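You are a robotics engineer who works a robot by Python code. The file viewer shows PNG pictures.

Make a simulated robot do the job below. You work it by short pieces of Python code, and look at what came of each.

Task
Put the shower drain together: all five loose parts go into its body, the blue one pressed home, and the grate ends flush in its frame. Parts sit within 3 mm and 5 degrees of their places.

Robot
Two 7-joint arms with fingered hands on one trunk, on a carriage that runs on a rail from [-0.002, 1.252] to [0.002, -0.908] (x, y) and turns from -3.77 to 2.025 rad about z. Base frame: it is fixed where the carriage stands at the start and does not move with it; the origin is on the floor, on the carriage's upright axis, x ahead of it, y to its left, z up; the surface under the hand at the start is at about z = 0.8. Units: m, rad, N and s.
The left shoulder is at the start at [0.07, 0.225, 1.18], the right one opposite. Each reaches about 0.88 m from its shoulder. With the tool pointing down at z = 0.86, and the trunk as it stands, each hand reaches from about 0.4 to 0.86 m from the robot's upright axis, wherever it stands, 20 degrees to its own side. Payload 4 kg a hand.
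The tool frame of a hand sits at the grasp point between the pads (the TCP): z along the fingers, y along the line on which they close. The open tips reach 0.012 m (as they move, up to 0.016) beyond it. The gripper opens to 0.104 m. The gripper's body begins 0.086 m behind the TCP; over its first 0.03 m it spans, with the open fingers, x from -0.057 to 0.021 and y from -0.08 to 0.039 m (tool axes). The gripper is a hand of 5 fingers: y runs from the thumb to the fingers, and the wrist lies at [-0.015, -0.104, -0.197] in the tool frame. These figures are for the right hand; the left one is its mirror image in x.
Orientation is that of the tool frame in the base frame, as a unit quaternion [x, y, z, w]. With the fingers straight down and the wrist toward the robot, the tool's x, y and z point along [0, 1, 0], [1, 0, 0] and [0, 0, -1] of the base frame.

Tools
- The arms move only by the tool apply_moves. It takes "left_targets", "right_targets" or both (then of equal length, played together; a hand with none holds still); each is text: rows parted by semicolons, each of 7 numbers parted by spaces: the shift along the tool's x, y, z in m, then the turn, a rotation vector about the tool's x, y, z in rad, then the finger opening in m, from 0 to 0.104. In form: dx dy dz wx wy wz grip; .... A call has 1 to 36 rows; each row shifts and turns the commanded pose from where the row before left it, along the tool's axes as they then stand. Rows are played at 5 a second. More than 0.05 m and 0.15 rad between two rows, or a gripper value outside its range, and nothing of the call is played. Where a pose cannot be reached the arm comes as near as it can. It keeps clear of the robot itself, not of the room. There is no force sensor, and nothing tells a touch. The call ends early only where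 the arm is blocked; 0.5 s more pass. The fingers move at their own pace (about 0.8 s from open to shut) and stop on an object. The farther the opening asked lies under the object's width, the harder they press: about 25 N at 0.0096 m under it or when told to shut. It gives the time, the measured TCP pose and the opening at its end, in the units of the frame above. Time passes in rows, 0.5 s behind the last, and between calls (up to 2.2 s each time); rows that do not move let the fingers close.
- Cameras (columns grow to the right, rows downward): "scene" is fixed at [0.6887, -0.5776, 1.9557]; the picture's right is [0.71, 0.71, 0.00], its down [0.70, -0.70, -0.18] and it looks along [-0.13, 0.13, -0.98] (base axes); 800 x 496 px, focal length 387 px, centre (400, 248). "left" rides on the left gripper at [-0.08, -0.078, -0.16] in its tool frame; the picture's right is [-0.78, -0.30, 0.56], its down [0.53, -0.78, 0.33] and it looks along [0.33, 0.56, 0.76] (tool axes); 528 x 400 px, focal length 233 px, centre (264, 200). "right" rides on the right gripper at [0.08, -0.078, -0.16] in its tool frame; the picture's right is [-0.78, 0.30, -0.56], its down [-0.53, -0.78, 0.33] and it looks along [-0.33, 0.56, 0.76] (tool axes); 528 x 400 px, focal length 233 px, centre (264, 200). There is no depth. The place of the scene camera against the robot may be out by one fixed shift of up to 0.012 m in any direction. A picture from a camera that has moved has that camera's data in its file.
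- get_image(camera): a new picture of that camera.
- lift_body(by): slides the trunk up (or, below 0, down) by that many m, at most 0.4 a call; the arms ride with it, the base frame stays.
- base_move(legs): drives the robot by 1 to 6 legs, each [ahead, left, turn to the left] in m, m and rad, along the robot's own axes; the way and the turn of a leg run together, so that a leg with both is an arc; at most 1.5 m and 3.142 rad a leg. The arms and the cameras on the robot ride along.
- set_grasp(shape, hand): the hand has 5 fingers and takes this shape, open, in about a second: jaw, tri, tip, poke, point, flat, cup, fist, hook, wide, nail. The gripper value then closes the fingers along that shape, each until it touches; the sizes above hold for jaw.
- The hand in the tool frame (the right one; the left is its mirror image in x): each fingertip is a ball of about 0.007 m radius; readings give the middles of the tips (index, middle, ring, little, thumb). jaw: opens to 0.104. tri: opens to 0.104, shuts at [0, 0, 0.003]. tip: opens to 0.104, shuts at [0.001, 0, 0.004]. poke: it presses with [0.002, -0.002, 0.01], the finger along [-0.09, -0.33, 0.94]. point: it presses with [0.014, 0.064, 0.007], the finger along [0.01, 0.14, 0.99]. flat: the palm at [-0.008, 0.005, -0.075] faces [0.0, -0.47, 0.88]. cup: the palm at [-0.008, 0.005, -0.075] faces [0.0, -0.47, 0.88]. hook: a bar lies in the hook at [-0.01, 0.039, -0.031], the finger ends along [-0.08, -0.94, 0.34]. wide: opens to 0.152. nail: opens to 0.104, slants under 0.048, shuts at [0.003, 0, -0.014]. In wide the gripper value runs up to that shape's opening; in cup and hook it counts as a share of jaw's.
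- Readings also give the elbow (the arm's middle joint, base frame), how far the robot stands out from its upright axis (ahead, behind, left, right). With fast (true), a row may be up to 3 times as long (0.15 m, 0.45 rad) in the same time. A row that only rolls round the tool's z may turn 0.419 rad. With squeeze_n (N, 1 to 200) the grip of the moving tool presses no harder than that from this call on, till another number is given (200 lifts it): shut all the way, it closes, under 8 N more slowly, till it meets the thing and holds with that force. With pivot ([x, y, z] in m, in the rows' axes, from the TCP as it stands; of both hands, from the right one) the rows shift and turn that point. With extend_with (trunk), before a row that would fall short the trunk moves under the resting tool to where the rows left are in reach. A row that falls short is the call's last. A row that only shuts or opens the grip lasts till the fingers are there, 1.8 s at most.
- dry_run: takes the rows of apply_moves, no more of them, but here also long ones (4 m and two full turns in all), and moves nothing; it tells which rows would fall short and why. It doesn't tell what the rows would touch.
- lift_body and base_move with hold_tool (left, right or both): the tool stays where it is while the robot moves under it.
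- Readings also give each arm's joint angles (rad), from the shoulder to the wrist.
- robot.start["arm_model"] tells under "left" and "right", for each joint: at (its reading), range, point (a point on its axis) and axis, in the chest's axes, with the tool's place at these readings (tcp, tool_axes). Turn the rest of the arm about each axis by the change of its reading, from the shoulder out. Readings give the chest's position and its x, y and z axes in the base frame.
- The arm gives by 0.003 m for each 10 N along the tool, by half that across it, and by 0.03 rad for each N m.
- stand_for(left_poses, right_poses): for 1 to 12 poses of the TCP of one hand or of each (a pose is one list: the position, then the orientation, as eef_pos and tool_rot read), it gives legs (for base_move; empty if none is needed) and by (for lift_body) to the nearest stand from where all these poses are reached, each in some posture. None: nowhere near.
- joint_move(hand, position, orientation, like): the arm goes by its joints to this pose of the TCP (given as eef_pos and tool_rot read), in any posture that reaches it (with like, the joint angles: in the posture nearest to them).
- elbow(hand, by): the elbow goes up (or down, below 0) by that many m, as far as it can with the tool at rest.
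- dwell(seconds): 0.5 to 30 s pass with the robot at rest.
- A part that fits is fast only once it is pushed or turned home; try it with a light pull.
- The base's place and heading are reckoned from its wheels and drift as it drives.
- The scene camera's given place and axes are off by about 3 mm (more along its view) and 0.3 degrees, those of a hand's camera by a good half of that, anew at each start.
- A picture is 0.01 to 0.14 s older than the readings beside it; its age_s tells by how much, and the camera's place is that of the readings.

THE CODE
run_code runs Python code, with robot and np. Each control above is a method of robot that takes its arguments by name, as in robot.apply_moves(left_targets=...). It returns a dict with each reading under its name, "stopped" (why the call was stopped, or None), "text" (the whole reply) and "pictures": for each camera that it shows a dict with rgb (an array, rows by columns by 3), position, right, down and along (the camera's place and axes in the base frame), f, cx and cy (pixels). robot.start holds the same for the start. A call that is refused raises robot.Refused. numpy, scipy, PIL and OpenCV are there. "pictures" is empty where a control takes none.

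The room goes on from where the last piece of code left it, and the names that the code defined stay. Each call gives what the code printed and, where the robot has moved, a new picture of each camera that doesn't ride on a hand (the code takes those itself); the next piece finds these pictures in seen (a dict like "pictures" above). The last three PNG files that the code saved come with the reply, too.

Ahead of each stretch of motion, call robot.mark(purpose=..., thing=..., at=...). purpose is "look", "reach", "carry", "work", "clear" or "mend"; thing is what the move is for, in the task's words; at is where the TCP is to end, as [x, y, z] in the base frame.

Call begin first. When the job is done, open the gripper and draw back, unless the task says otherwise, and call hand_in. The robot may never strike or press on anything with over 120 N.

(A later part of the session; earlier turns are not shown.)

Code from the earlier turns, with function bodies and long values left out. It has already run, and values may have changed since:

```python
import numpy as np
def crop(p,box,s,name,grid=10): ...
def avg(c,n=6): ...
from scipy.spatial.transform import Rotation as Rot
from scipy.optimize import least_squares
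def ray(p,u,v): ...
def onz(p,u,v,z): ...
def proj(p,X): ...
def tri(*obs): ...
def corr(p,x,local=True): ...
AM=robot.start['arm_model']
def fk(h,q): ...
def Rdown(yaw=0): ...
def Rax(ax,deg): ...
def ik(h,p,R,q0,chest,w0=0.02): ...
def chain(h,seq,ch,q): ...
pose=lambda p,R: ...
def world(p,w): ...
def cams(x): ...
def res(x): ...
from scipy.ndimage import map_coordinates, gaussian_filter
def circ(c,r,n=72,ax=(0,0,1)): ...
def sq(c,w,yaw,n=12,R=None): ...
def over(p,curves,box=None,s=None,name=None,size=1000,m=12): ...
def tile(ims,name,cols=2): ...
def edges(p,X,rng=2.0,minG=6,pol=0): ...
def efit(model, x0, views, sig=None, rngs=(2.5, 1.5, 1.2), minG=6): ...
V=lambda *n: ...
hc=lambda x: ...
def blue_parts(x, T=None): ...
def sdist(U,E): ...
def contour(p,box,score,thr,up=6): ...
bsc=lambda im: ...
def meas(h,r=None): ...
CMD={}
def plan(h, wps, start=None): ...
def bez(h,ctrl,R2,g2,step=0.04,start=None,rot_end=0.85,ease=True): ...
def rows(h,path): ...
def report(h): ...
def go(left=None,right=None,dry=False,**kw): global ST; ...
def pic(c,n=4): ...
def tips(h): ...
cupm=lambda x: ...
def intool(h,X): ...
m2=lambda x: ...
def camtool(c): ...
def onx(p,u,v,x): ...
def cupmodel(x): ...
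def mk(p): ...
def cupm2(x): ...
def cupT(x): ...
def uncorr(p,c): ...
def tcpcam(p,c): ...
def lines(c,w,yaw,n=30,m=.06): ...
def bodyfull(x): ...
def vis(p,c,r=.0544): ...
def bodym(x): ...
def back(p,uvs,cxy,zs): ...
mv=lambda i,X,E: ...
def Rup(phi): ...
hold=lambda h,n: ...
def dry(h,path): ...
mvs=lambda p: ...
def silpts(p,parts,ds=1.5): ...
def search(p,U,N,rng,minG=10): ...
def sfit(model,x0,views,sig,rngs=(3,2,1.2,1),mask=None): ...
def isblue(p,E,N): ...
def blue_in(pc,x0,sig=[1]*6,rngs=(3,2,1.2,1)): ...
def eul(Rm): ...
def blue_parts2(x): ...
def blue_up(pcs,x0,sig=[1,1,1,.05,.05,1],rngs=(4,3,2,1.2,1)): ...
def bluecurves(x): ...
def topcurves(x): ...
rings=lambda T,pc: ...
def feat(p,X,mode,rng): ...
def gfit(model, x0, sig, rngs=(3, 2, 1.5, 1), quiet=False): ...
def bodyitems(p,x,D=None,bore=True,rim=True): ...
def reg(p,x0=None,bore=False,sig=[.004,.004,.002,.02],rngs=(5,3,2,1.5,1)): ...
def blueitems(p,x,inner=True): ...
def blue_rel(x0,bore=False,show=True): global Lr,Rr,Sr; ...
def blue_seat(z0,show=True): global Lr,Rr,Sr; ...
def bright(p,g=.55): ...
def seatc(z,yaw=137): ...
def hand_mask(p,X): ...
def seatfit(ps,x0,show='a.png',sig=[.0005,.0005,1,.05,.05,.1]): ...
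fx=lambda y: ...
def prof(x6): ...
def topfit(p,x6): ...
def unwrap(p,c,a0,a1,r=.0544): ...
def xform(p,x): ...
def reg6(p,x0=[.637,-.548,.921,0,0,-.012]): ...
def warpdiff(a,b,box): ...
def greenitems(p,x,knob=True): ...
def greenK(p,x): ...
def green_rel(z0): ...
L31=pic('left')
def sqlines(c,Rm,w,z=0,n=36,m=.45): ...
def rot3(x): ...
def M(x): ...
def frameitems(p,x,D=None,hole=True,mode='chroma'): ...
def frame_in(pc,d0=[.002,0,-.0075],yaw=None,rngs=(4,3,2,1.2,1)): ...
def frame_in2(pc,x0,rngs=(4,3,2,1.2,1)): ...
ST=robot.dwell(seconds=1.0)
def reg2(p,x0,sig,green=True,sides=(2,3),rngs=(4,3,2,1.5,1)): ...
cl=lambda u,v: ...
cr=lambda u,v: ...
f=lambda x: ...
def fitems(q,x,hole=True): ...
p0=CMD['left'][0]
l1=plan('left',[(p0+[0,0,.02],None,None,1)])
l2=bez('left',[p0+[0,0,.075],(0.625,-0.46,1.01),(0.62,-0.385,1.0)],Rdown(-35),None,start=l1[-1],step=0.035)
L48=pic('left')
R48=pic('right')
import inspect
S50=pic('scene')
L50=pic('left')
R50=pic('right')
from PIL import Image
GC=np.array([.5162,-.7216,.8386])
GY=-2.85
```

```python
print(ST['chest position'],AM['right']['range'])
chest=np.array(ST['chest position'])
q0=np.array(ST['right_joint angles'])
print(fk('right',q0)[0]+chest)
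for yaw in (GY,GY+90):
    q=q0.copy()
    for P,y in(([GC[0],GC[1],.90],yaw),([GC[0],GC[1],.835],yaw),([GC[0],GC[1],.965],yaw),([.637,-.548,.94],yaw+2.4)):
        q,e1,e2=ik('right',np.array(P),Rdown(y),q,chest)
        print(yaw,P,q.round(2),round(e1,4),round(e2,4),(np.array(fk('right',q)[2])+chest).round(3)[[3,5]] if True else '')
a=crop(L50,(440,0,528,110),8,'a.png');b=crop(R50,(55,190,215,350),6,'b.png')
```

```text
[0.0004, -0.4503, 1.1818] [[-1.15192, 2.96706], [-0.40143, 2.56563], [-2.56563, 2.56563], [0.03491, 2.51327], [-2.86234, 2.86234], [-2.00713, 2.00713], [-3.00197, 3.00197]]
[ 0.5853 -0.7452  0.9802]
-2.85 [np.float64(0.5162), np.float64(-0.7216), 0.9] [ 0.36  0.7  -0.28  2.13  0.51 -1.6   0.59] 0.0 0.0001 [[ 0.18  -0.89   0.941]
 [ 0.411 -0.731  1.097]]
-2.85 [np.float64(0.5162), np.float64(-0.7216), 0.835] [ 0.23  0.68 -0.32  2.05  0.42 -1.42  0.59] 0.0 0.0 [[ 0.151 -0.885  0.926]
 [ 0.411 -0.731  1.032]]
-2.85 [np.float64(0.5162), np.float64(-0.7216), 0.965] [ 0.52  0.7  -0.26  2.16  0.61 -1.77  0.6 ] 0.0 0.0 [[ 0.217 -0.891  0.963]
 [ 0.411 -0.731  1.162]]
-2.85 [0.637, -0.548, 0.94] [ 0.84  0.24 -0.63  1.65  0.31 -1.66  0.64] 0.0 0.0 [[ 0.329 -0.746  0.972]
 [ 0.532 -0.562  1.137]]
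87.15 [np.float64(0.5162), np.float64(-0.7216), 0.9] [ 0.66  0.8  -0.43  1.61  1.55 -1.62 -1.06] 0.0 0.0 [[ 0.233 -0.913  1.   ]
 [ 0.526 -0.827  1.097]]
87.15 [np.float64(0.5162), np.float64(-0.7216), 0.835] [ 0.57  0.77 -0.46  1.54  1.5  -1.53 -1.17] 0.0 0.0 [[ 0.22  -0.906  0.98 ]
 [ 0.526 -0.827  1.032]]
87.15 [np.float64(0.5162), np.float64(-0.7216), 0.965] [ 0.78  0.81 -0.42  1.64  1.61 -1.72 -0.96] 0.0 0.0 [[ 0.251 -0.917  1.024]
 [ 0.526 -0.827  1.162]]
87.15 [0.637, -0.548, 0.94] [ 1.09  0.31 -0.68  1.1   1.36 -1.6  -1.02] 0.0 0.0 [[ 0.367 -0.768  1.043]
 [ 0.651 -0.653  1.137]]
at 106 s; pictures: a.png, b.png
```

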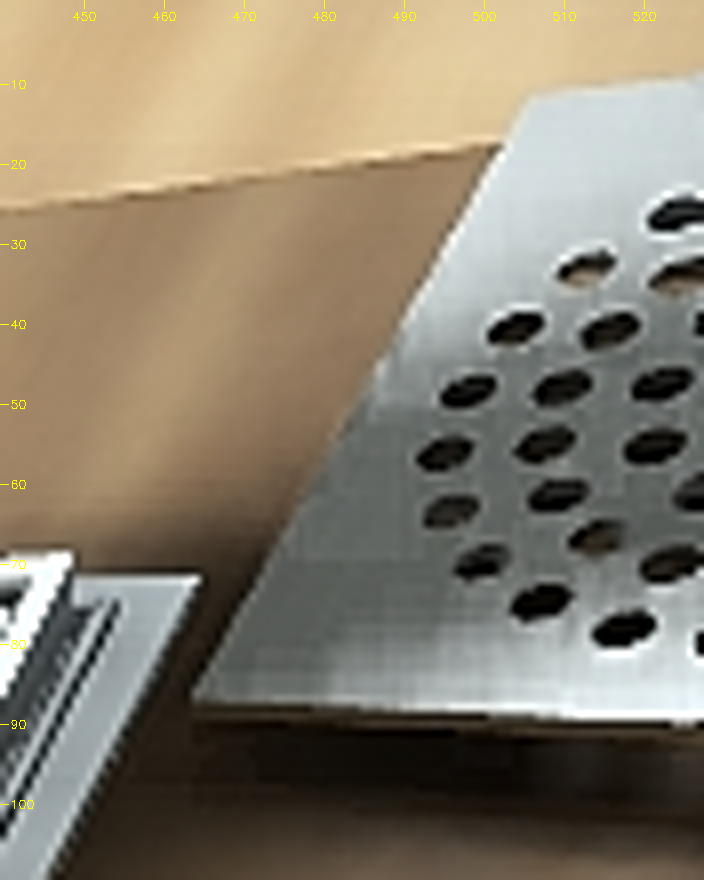

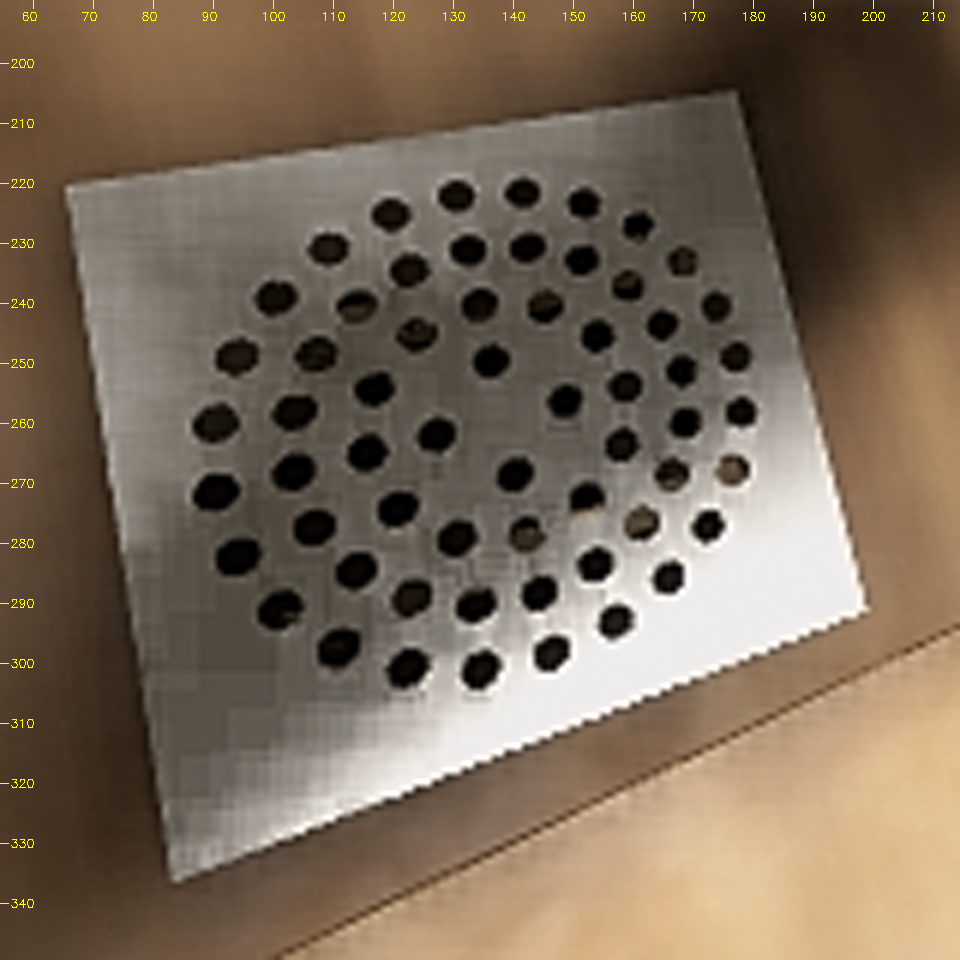

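```python
RG=Rdown(GY+90)
PG=GC+RG[:,0]*0.003;PG[2]=0.832
robot.mark(purpose='reach',thing='grate',at=PG.round(4).tolist())
ST=robot.set_grasp(shape='wide',hand='right');CMD['right'][2]=0.152
path=bez('right',[[PG[0],PG[1],.95],[PG[0],PG[1],.858]],RG,0.136,step=0.035)
go(right=path,squeeze_n=200)
R51=pic('right');L51=pic('left');S51=pic('scene')
Image.fromarray(R51['rgb']).resize((1056,800),Image.LANCZOS).save('r51.png')
Image.fromarray(L51['rgb']).resize((1056,800),Image.LANCZOS).save('l51.png')
```

```text
t 109.1 rows 8 stopped None chest [0.0005, -0.4501, 1.1818]
["right joints allow a turn about the tool's z of: [2.443, -2.269]"]
right pos [ 0.5127 -0.7242  0.8587] err mm [-0.5 -2.7  0.7] rot err deg [0.   0.11 0.1 ] grip 0.1361 q [0.611, 0.791, -0.478, 1.56, 1.531, -1.55, -1.136] elbow [0.219, -0.9104, 0.9896] 
  tips [[0.0061, 0.0719, -0.007], [-0.011, 0.0742, -0.0068], [-0.0272, 0.0756, -0.0094], [-0.0448, 0.0712, -0.0308], [0.0, -0.0723, -0.0055]]
at 109 s; pictures: scene, r51.png, l51.png
```

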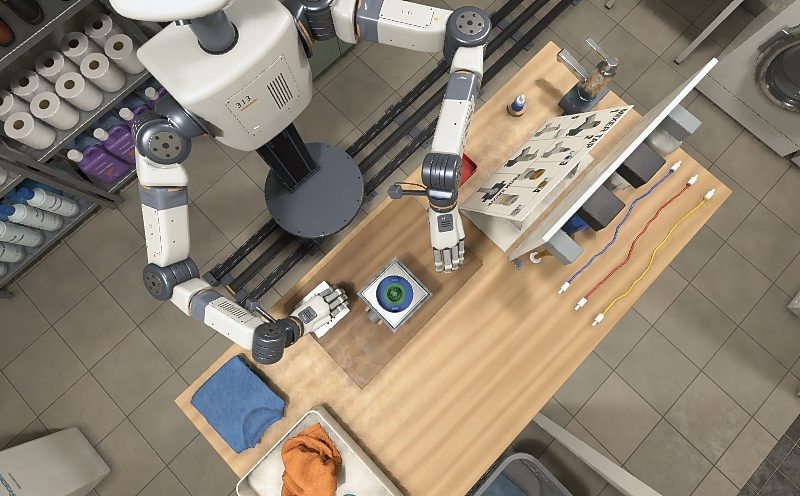

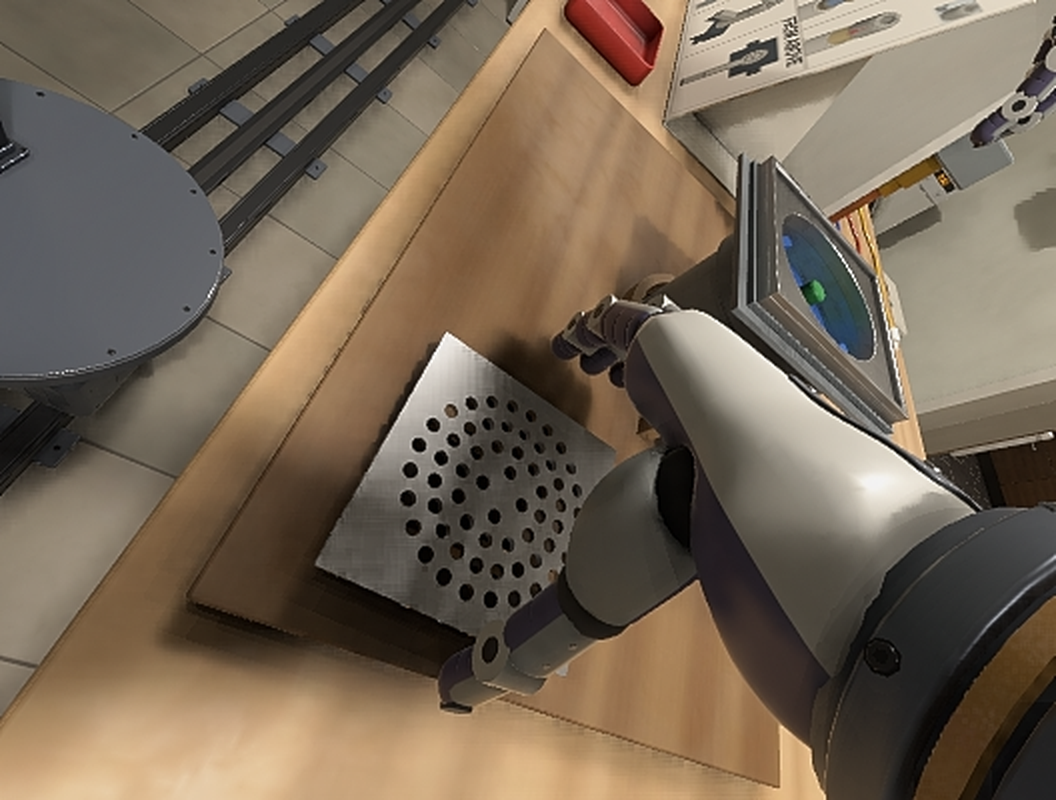

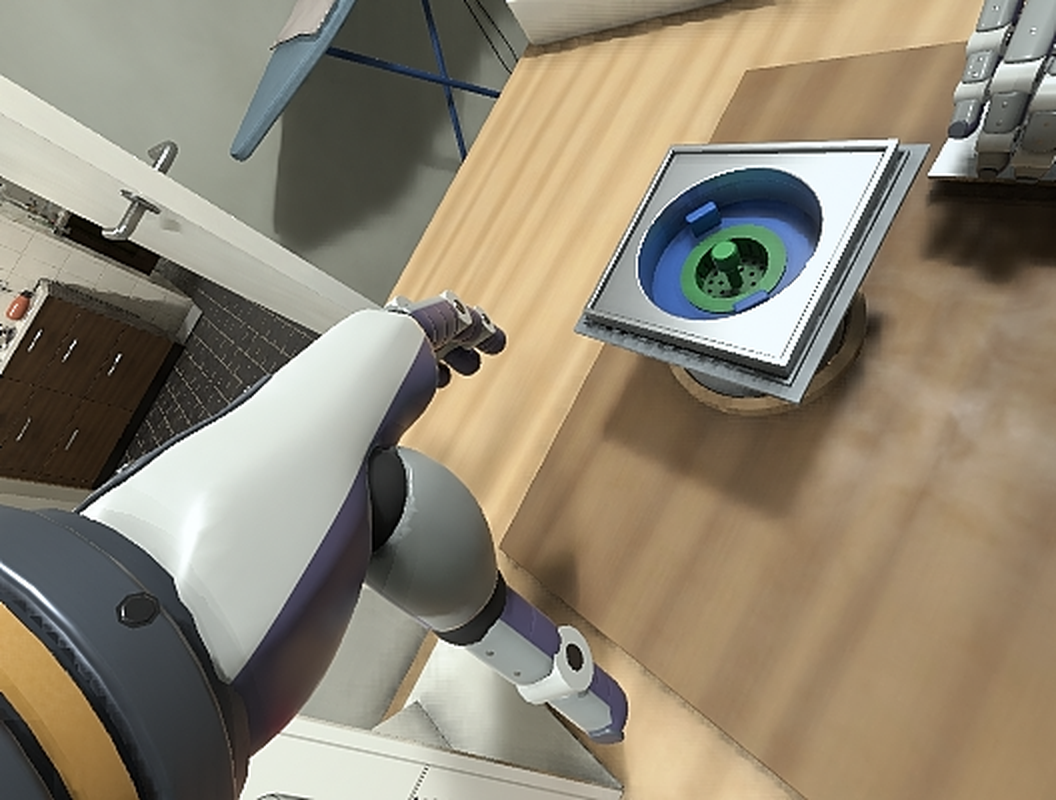

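```python
from scipy import ndimage as ndi
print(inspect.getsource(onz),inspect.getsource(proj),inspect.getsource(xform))
GW=.1148
def gitems(q,x,sides=(0,1,2,3),w=None):
    L=sqlines(x[:3],rot3(x),w or GW);return [(q,L[i],'edge') for i in sides]
# refit in R50 + S50
xg=gfit(lambda x:gitems(R50,np.r_[x[:3],0,0,x[3]],w=x[4])+gitems(S50,np.r_[x[:3],0,0,x[3]],w=x[4],sides=(1,2))+gitems(L50,np.r_[x[:3],0,0,x[3]],w=x[4],sides=(0,3)),[*GC,np.radians(GY),GW],[.004,.004,.004,.05,.002]);print(xg,np.degrees(xg[3]))
xg50=gfit(lambda x:gitems(R50,x),[*GC,0,0,np.radians(GY)],[.004,.004,.004,.02,.02,.05]);print(xg50,np.degrees(xg50[3:]))
def rect(p,x,res=0.00025,half=.062):
    Rm=rot3(x);g=np.arange(-half,half,res)+res/2;A,B=np.meshgrid(g,g)
    X=np.c_[A.ravel(),B.ravel(),0*A.ravel()]@Rm.T+x[:3];U=proj(p,X)
    im=np.stack([map_coordinates(p['rgb'][...,k].astype(float),[U[:,1]-.5,U[:,0]-.5],order=3,mode='nearest') for k in range(3)],-1).reshape(len(g),len(g),3)
    return np.clip(im,0,255).astype(np.uint8),g
im,g=rect(R50,xg50)
Y=im.astype(float).mean(-1);bg=ndi.grey_closing(Y,size=(45,45));D=1-Y/bg
lab,n=ndi.label(D>0.35);H=[]
for i in range(1,n+1):
    m=lab==i
    if 150<m.sum()<1200:
        cy,cx=ndi.center_of_mass(m);H.append([np.interp(cx,range(len(g)),g),np.interp(cy,range(len(g)),g),m.sum()])
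H=np.array(H);r=np.hypot(H[:,0],H[:,1]);an=np.degrees(np.arctan2(H[:,1],H[:,0]))
for k in np.lexsort((an,(r*100).round(0))):print(round(r[k]*1000,1),round(an[k],1),int(H[k,2]),end=' | ')
xg51=gfit(lambda x:gitems(R51,x,sides=(1,2)) +[(R51,sqlines(x[:3],rot3(x),GW)[3][:14],'edge')],[*GC,0,0,np.radians(GY)],[.004,.004,.004,.003,.003,.05]);print(xg51,np.degrees(xg51[3:]))
tile([im,rect(R51,xg51)[0]],'a.png')
```

```text
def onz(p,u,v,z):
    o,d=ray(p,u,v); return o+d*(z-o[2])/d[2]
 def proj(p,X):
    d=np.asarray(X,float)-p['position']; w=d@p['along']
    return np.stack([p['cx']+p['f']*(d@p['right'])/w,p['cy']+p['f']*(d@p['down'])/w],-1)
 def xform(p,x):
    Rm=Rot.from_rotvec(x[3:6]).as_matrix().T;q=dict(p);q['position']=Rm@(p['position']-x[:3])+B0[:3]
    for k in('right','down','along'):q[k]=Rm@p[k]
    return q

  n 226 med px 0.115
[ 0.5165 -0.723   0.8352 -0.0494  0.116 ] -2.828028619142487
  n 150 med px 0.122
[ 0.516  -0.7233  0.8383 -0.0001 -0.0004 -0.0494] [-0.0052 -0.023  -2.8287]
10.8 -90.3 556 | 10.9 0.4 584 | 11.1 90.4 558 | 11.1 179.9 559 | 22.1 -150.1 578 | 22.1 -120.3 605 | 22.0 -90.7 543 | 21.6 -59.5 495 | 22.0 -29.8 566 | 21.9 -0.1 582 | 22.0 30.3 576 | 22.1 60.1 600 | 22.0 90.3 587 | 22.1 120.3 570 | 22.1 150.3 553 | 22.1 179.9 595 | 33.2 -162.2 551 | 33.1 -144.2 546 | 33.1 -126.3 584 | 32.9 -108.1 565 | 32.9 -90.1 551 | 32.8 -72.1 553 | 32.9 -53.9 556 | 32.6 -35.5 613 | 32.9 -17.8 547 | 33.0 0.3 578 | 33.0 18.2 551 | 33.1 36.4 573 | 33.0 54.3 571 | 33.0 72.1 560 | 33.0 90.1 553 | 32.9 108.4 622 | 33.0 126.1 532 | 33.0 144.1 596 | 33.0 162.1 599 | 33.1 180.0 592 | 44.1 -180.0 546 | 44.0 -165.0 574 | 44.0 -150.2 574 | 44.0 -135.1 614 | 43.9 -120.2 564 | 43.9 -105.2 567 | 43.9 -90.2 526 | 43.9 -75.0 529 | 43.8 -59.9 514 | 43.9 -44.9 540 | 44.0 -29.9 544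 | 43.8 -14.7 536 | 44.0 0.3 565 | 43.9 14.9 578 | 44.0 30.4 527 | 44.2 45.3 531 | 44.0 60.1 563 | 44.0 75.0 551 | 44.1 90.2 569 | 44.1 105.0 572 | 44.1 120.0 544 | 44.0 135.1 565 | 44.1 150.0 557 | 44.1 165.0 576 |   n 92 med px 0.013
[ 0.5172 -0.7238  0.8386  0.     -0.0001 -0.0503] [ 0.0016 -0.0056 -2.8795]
at 109 s; pictures: a.png
```

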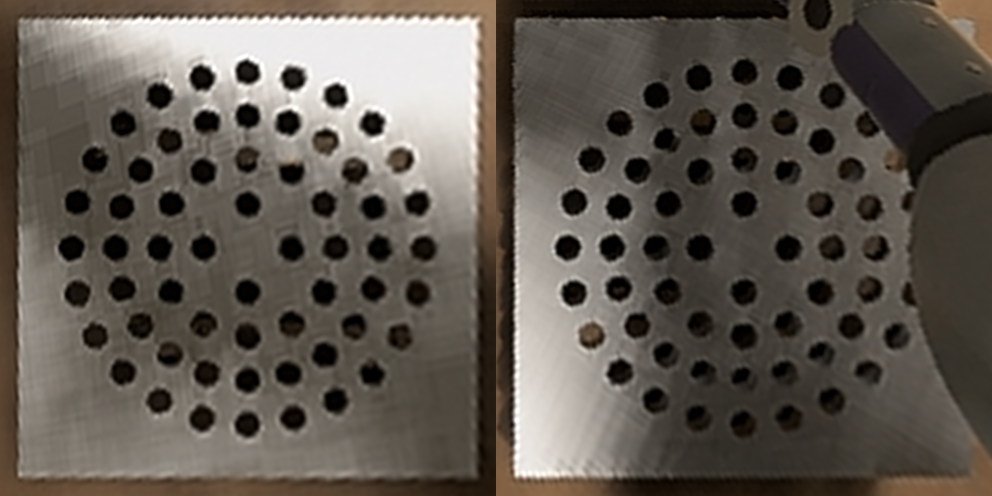

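```python
HOL=np.array([[r*np.cos(a),r*np.sin(a),0] for r,n in((.011,4),(.022,12),(.033,20),(.044,24)) for a in np.arange(n)*2*np.pi/n])
def holes(p,x,win=.0052):
    im,g=rect(p,x);Y=im.astype(float).mean(-1);bg=ndi.grey_closing(Y,size=(41,41));D=1-Y/np.maximum(bg,1);A,B=np.meshgrid(g,g);out=[];Rm=rot3(x)
    for k,h in enumerate(HOL):
        c=h[:2].copy();ok=True
        for _ in range(4):
            m=(np.hypot(A-c[0],B-c[1])<win);d=D*m;mx=np.percentile(D[m],90)
            if mx<.3:ok=False;break
            w=np.clip((d/mx-.35)/.3,0,1);c=np.array([(w*A).sum(),(w*B).sum()])/w.sum()
        if ok and 380<w.sum()<800 and np.linalg.norm(c-h[:2])<.004:
            rr=np.sqrt((w*((A-c[0])**2+(B-c[1])**2)).sum()/w.sum()/(w.sum()*.00025**2/np.pi/2))
            if rr<1.12:out.append((k,proj(p,Rm@np.r_[c,0]+x[:3])))
    return np.array([o[0] for o in out]),np.array([o[1] for o in out])
def gpose(ps,x0,sig=(.01,.01,.01,.2,.2,.1),it=3,quiet=False):
    x=np.array(x0,float);x0=x.copy()
    if isinstance(ps,dict):ps=[ps]
    for _ in range(it):
        D=[(p,)+holes(p,x) for p in ps];D=[d for d in D if len(d[1])]
        f=lambda x:np.concatenate([((proj(p,HOL[k]@rot3(x).T+x[:3])-U)/.15).ravel() for p,k,U in D]+[(x-x0)/np.array(sig)])
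        so=least_squares(f,x,loss='cauchy',x_scale=.001);x=so.x
    if not quiet:print('  holes',[len(d[1]) for d in D],'med px',round(np.median(np.abs(so.fun))*.15,3),x[:3].round(4),np.degrees(x[3:]).round(2))
    return x
def intool(p,x,c='right'):
    tp,tR=tcpcam(p,c);Rm=rot3(x);Rrel=tR.T@Rm@Rdown(90);print('  in tool mm',(tR.T@(x[:3]-tp)*1000).round(1),'rot deg',np.degrees(Rot.from_matrix(Rrel).as_rotvec()).round(2),'tcp',tp.round(4));return tR.T@(x[:3]-tp),tR.T@Rm
a=gpose(R50,xg50);b=gpose(R51,xg51);intool(R51,b)
b2=gpose(R51,xg51,sig=(.01,.01,.01,.0005,.0005,.1));intool(R51,b2)
c=gfit(lambda x:gitems(R51,b2,sides=(1,2),w=x[0]),[GW],[.003]);print(c)
c=gfit(lambda x:gitems(R50,a,w=x[0]),[GW],[.003]);print(c)
```

```text
holes [60] med px 0.038 [ 0.5159 -0.7232  0.8381] [ 0.15 -0.58 -2.79]
  holes [54] med px 0.047 [ 0.5172 -0.7237  0.8385] [ 0.02  0.01 -2.73]
  in tool mm [-2.8  0.4 18.4] rot deg [-0.09  0.01 -0.05] tcp [ 0.5144 -0.724   0.8569]
  holes [54] med px 0.048 [ 0.5172 -0.7237  0.8385] [ 0.   -0.   -2.74]
  in tool mm [-2.8  0.4 18.4] rot deg [-0.07 -0.   -0.05] tcp [ 0.5144 -0.724   0.8569]
  n 73 med px 0.115
[0.1148]
  n 145 med px 0.124
[0.1148]
at 109 s; pictures: none, as the robot has not moved
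```

```python
P=CMD['right'][0].copy();P[2]=.8332
path=plan('right',[(P+[0,0,.008],None,.134,1),(P,None,.130,1),(P,None,.118,1),(P,None,.108,2),(P,None,.108,1)])
go(right=path)
R52=pic('right');L52=pic('left')
g52=gpose(R52,b2);intool(R52,g52)
Image.fromarray(R52['rgb']).resize((1056,800),Image.LANCZOS).save('r52.png')
a=crop(L52,(440,10,528,130),8,'a.png')
```

```text
t 111.6 rows 6 stopped None chest [0.0001, -0.45, 1.1819]
["right joints allow a turn about the tool's z of: [2.967, -2.269]"]
right pos [ 0.5131 -0.7218  0.8344] err mm [-0.1 -0.3  1.2] rot err deg [ 0.35  0.11 -0.13] grip 0.1116 q [0.579, 0.775, -0.487, 1.536, 1.513, -1.515, -1.171] elbow [0.2184, -0.9118, 0.9813] 
  tips [[0.0066, 0.0619, 0.0009], [-0.0104, 0.0622, 0.002], [-0.0271, 0.0632, -0.0007], [-0.0421, 0.0536, -0.0181], [0.0001, -0.0623, 0.0008]]
  holes [40] med px 0.045 [ 0.5156 -0.7236  0.8388] [ 0.03  0.12 -3.1 ]
  in tool mm [-3.3 -1.9 -4.1] rot deg [0.17 0.1  0.23] tcp [ 0.5124 -0.7215  0.8346]
at 112 s; pictures: scene, r52.png, a.png
```

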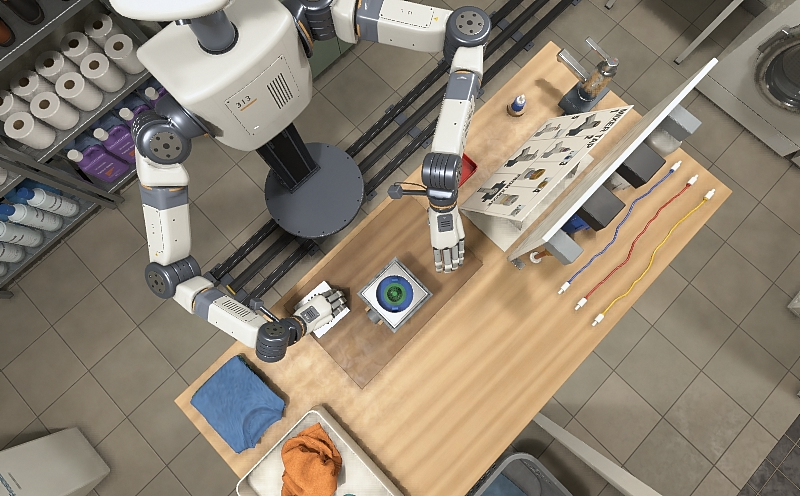

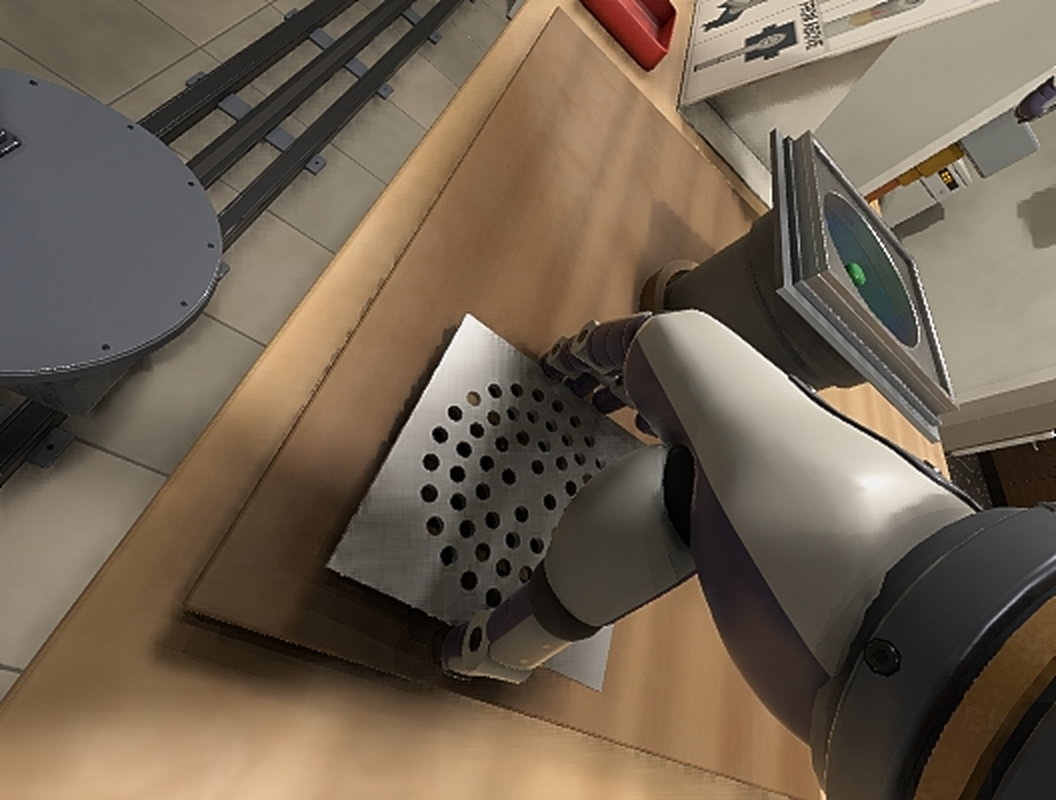

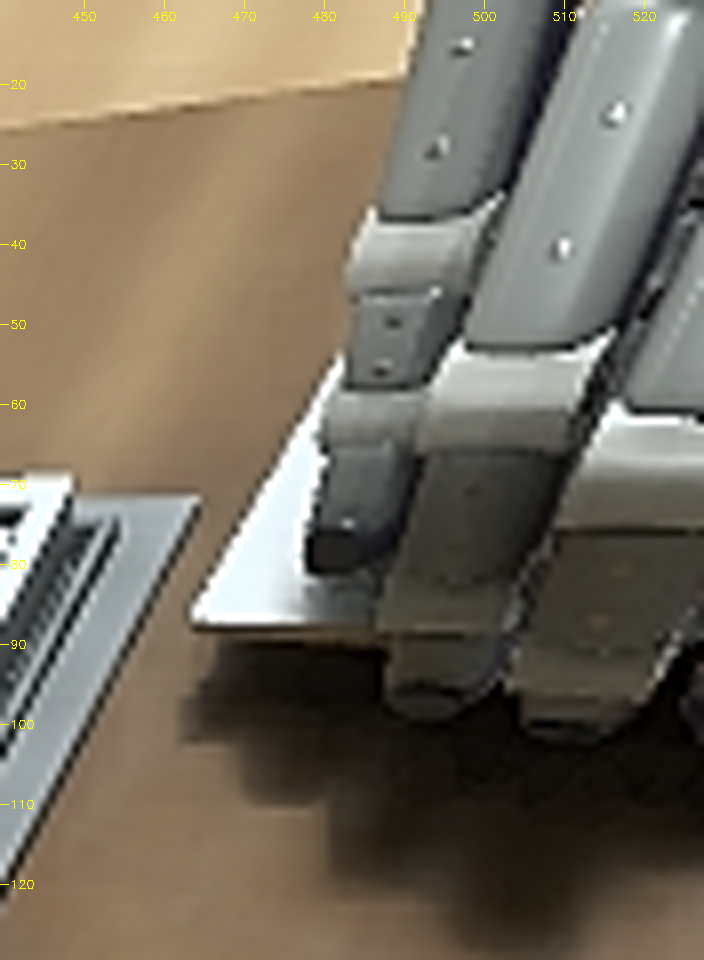

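```python
robot.mark(purpose='carry',thing='grate',at=[.634,-.547,.944])
P=CMD['right'][0].copy()
go(right=plan('right',[(P+[0,0,.005],None,None,1),(P+[0,0,.016],None,None,1)]))
R53=pic('right',2)
x=g52.copy();x[2]+=.015
g53=gpose(R53,x);intool(R53,g53)
Image.fromarray(R53['rgb']).resize((1056,800),Image.LANCZOS).save('r53.png')
```

```text
t 112.6 rows 2 stopped None chest [0.0006, -0.4503, 1.1818]
["right joints allow a turn about the tool's z of: [2.443, -2.269]"]
right pos [ 0.514  -0.7227  0.8483] err mm [ 0.8 -1.2 -0.9] rot err deg [ 0.   -0.   -0.01] grip 0.1075 q [0.599, 0.785, -0.482, 1.553, 1.52, -1.536, -1.147] elbow [0.222, -0.9097, 0.9863] 
  tips [[0.0053, 0.0586, 0.0024], [-0.0103, 0.0602, 0.0021], [-0.0269, 0.0613, -0.0015], [-0.0429, 0.0573, -0.019], [-0.0003, -0.0567, 0.0018]]
  holes [13] med px 0.809 [ 0.5159 -0.7232  0.8511] [-10.53  -3.97  -6.68]
  in tool mm [-2.2 -1.4 -2. ] rot deg [10.17 -4.79  3.79] tcp [ 0.5138 -0.7217  0.8491]
at 113 s; pictures: scene, r53.png
```

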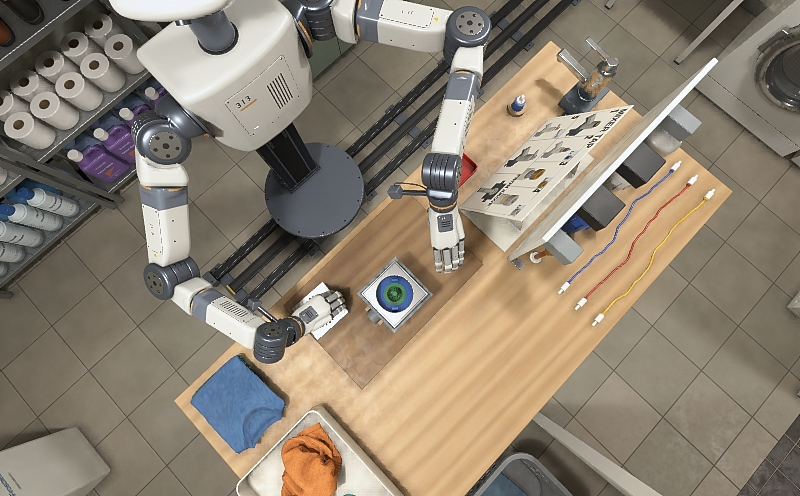

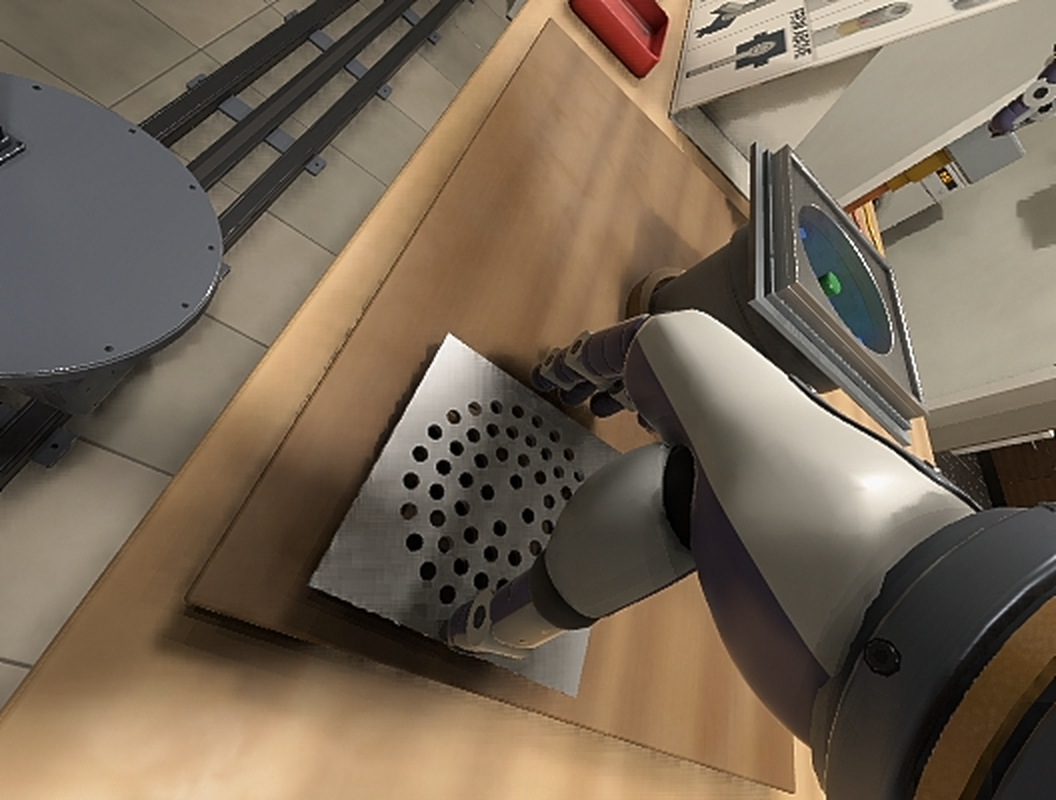

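```python
R53=pic('right');L53=pic('left');S53=pic('scene')
x=g52.copy();x[1]-=.005
x=gfit(lambda x:gitems(R53,np.r_[x[:2],.8385,0,0,x[2]],sides=(1,2)),[x[0],x[1],x[5]],[.01,.01,.1],rngs=(8,5,3,2));print(x)
g53=gpose(R53,np.r_[x[:2],.8385,0,0,x[2]]);intool(R53,g53)
ims=[crop(p,(200,130,330,360),4,'a.png') for p in (R51,R52,R53)]
tile(ims,'a.png',3)
ims=[crop(p,(450,30,528,120),7,'b.png') for p in (L51,L52,L53)]
tile(ims,'b.png',3)
```

```text
n 74 med px 0.122
[ 0.5165 -0.7272 -0.0472]
  holes [43] med px 0.044 [ 0.5163 -0.7283  0.8399] [ 0.1   0.01 -2.55]
  in tool mm [-2.8 -6.4  9.2] rot deg [-0.1   0.05 -0.33] tcp [ 0.5138 -0.7217  0.8491]
at 113 s; pictures: a.png, b.png
```

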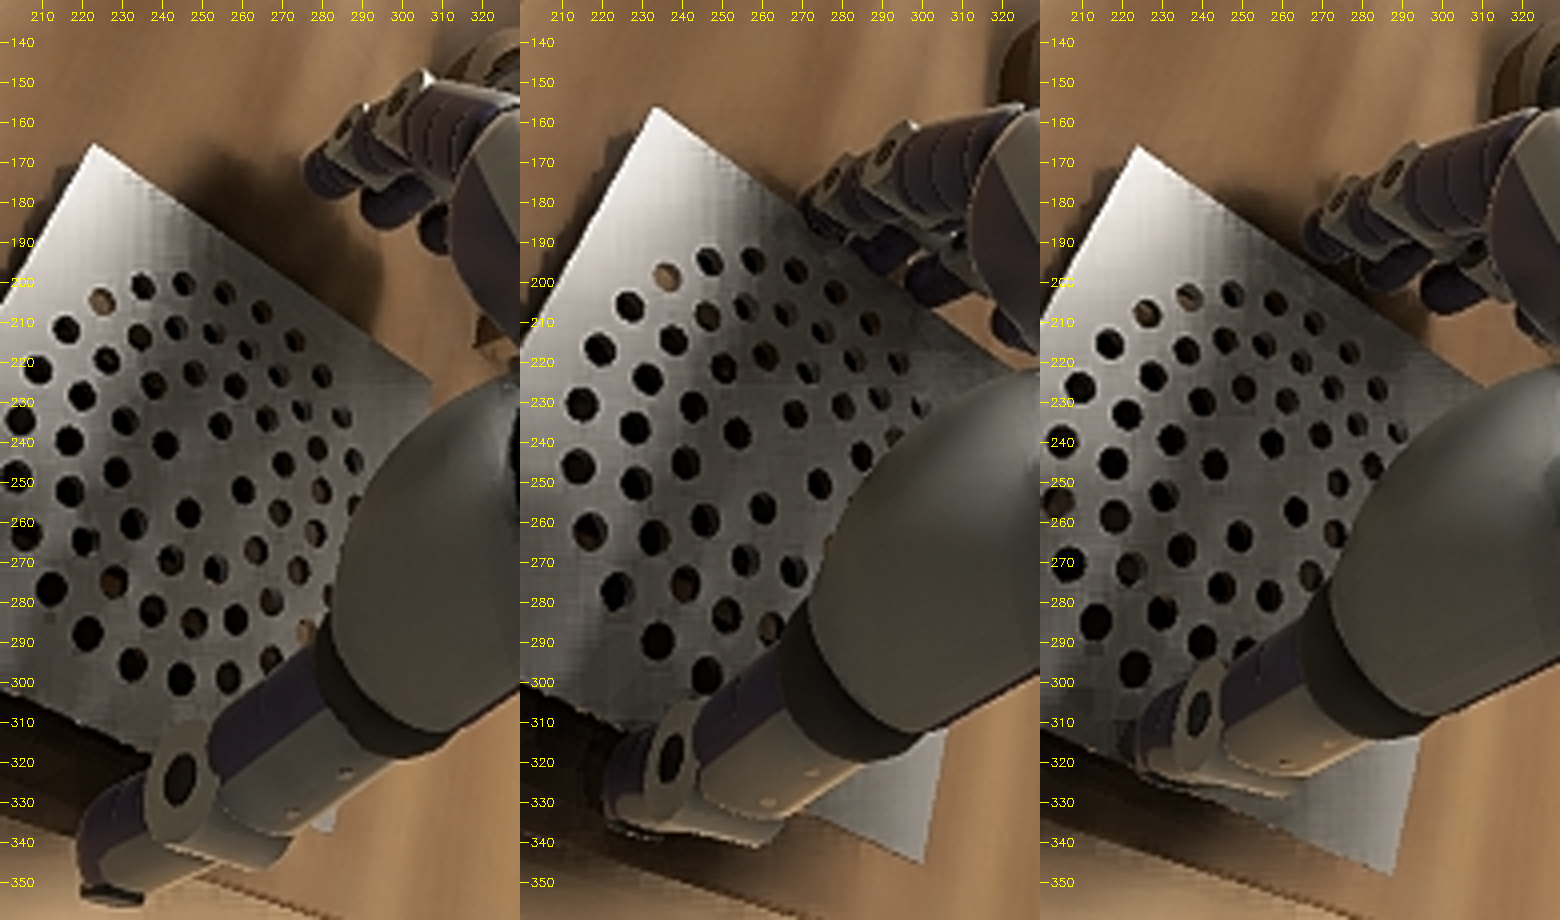

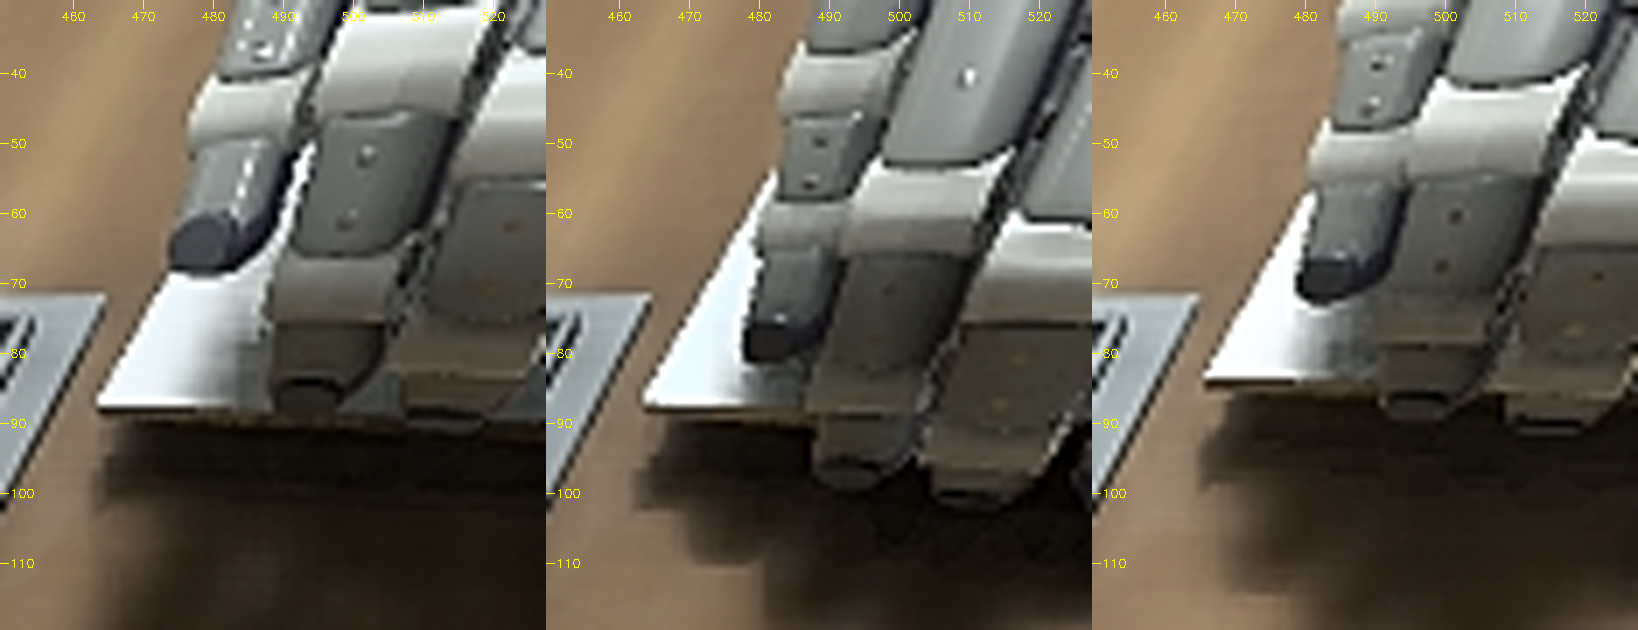

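```python
def toolray(p,u,v,xx,c='right'):
    tp,tR=tcpcam(p,c);o,d=ray(p,u,v);o=tR.T@(o-tp);d=tR.T@d;return (o+d*(xx-o[0])/d[0])*1000
def tproj(p,X,c='right'):
    tp,tR=tcpcam(p,c);return proj(p,np.asarray(X)@tR.T+tp)
for p,nm,pts in((R51,'51',[(245,323.5),(299,155),(286.5,163)]),(R52,'52',[(238,319.5),(291.5,167),(279,175)]),(R53,'53',[(240,307),(288,171),(275.5,179)])):
    print(nm,'thumbIP',[toolray(p,*pts[0],xx).round(1) for xx in(.006,.009,.012)],'PIP',toolray(p,*pts[1],.016).round(1),'DIP',toolray(p,*pts[2],.014).round(1))
def sph(p,c,r=.007):
    tp,tR=tcpcam(p,'right');C=tR@np.array(c)+tp;return circ(C,r,60,(C-p['position'])/np.linalg.norm(C-p['position']))
tips52=[[0.0066, 0.0619, 0.0009], [-0.0104, 0.0622, 0.002], [-0.0271, 0.0632, -0.0007], [-0.0421, 0.0536, -0.0181], [0.0001, -0.0623, 0.0008]]
q=dict(R52);q['rgb']=np.clip((R52['rgb']/255.)**.55*255,0,255).astype(np.uint8)
a=over(q,[sph(q,t) for t in tips52]+sqlines(g52[:3],rot3(g52),GW,n=200,m=.5),box=(205,270,295,350),size=800)
b=over(q,[sph(q,t) for t in tips52]+sqlines(g52[:3],rot3(g52),GW,n=200,m=.5),box=(255,145,335,225),size=800)
tile([a,b],'a.png')
```

```text
51 thumbIP [array([  6. , -63.8, -28.9]), array([  9. , -64.4, -34.3]), array([ 12. , -65.1, -39.6])] PIP [ 16.   60.9 -46.9] DIP [ 14.   66.8 -26.3]
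52 thumbIP [array([  6. , -62.1, -19. ]), array([  9. , -62.8, -24.8]), array([ 12. , -63.6, -30.5])] PIP [ 16.   50.6 -41.2] DIP [ 14.   55.5 -20.1]
53 thumbIP [array([  6. , -54.7, -16.1]), array([  9. , -55.7, -21.9]), array([ 12. , -56.7, -27.8])] PIP [ 16.   48.2 -37.7] DIP [ 14.   52.8 -16.1]
at 113 s; pictures: a.png
```

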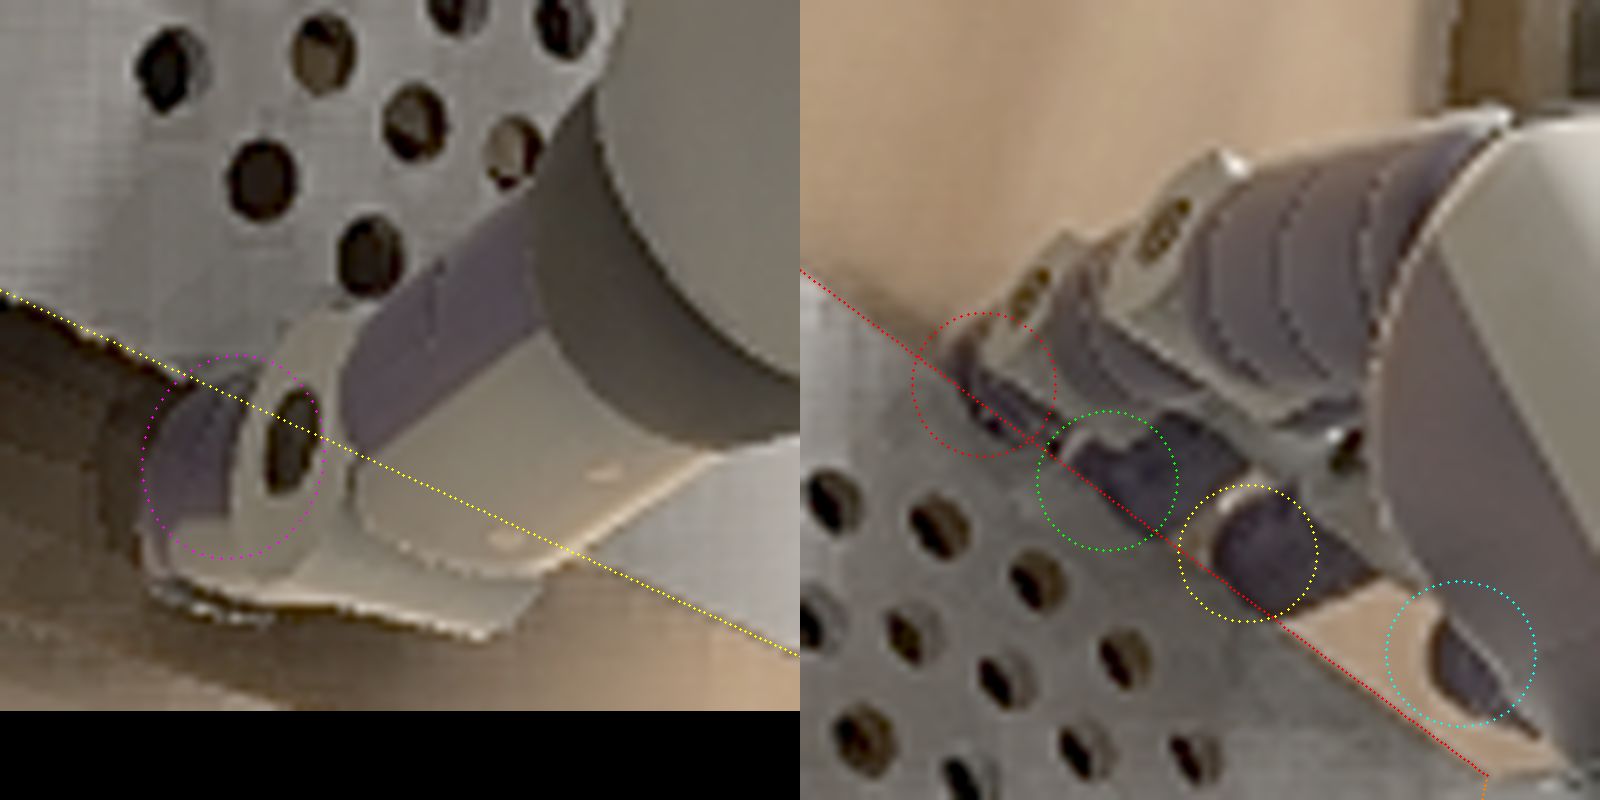

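```python
P=CMD['right'][0].copy();P2=P+RG[:,1]*(-.006);P2[2]=.8318
robot.mark(purpose='mend',thing='grate',at=P2.round(4).tolist())
path=plan('right',[([P2[0],P2[1],P[2]+.001],None,.130,2),(P2+[0,0,.005],None,.130,1),(P2,None,.126,1)])
go(right=path,squeeze_n=7)
R54=pic('right');L54=pic('left')
g54=gpose(R54,np.r_[g53[:2]+[0,.001],.8385,0,0,g53[5]]);intool(R54,g54)
tile([crop(R54,(200,130,330,360),4,'a.png'),crop(L54,(450,30,528,120),10,'b.png')],'a.png')
```

```text
t 113.8 rows 4 stopped None chest [0.0004, -0.4502, 1.1818]
["right joints allow a turn about the tool's z of: [2.967, -2.094]"]
right pos [ 0.5134 -0.7289  0.8327] err mm [ 0.5 -1.5  0.9] rot err deg [ 0.    0.11 -0.01] grip 0.1272 q [0.576, 0.784, -0.482, 1.527, 1.515, -1.517, -1.185] elbow [0.216, -0.9113, 0.9823] 
  tips [[0.0053, 0.0687, -0.0043], [-0.0116, 0.07, -0.0033], [-0.0273, 0.0706, -0.0055], [-0.0427, 0.0667, -0.0261], [0.0003, -0.0706, -0.0042]]
  holes [45] med px 0.035 [ 0.5154 -0.7296  0.8385] [ 0.22  0.1  -2.58]
  in tool mm [-3.6 -0.9 -6.2] rot deg [-0.25 -0.   -0.35] tcp [ 0.5118 -0.7286  0.8323]
at 114 s; pictures: scene, b.png, a.png
```

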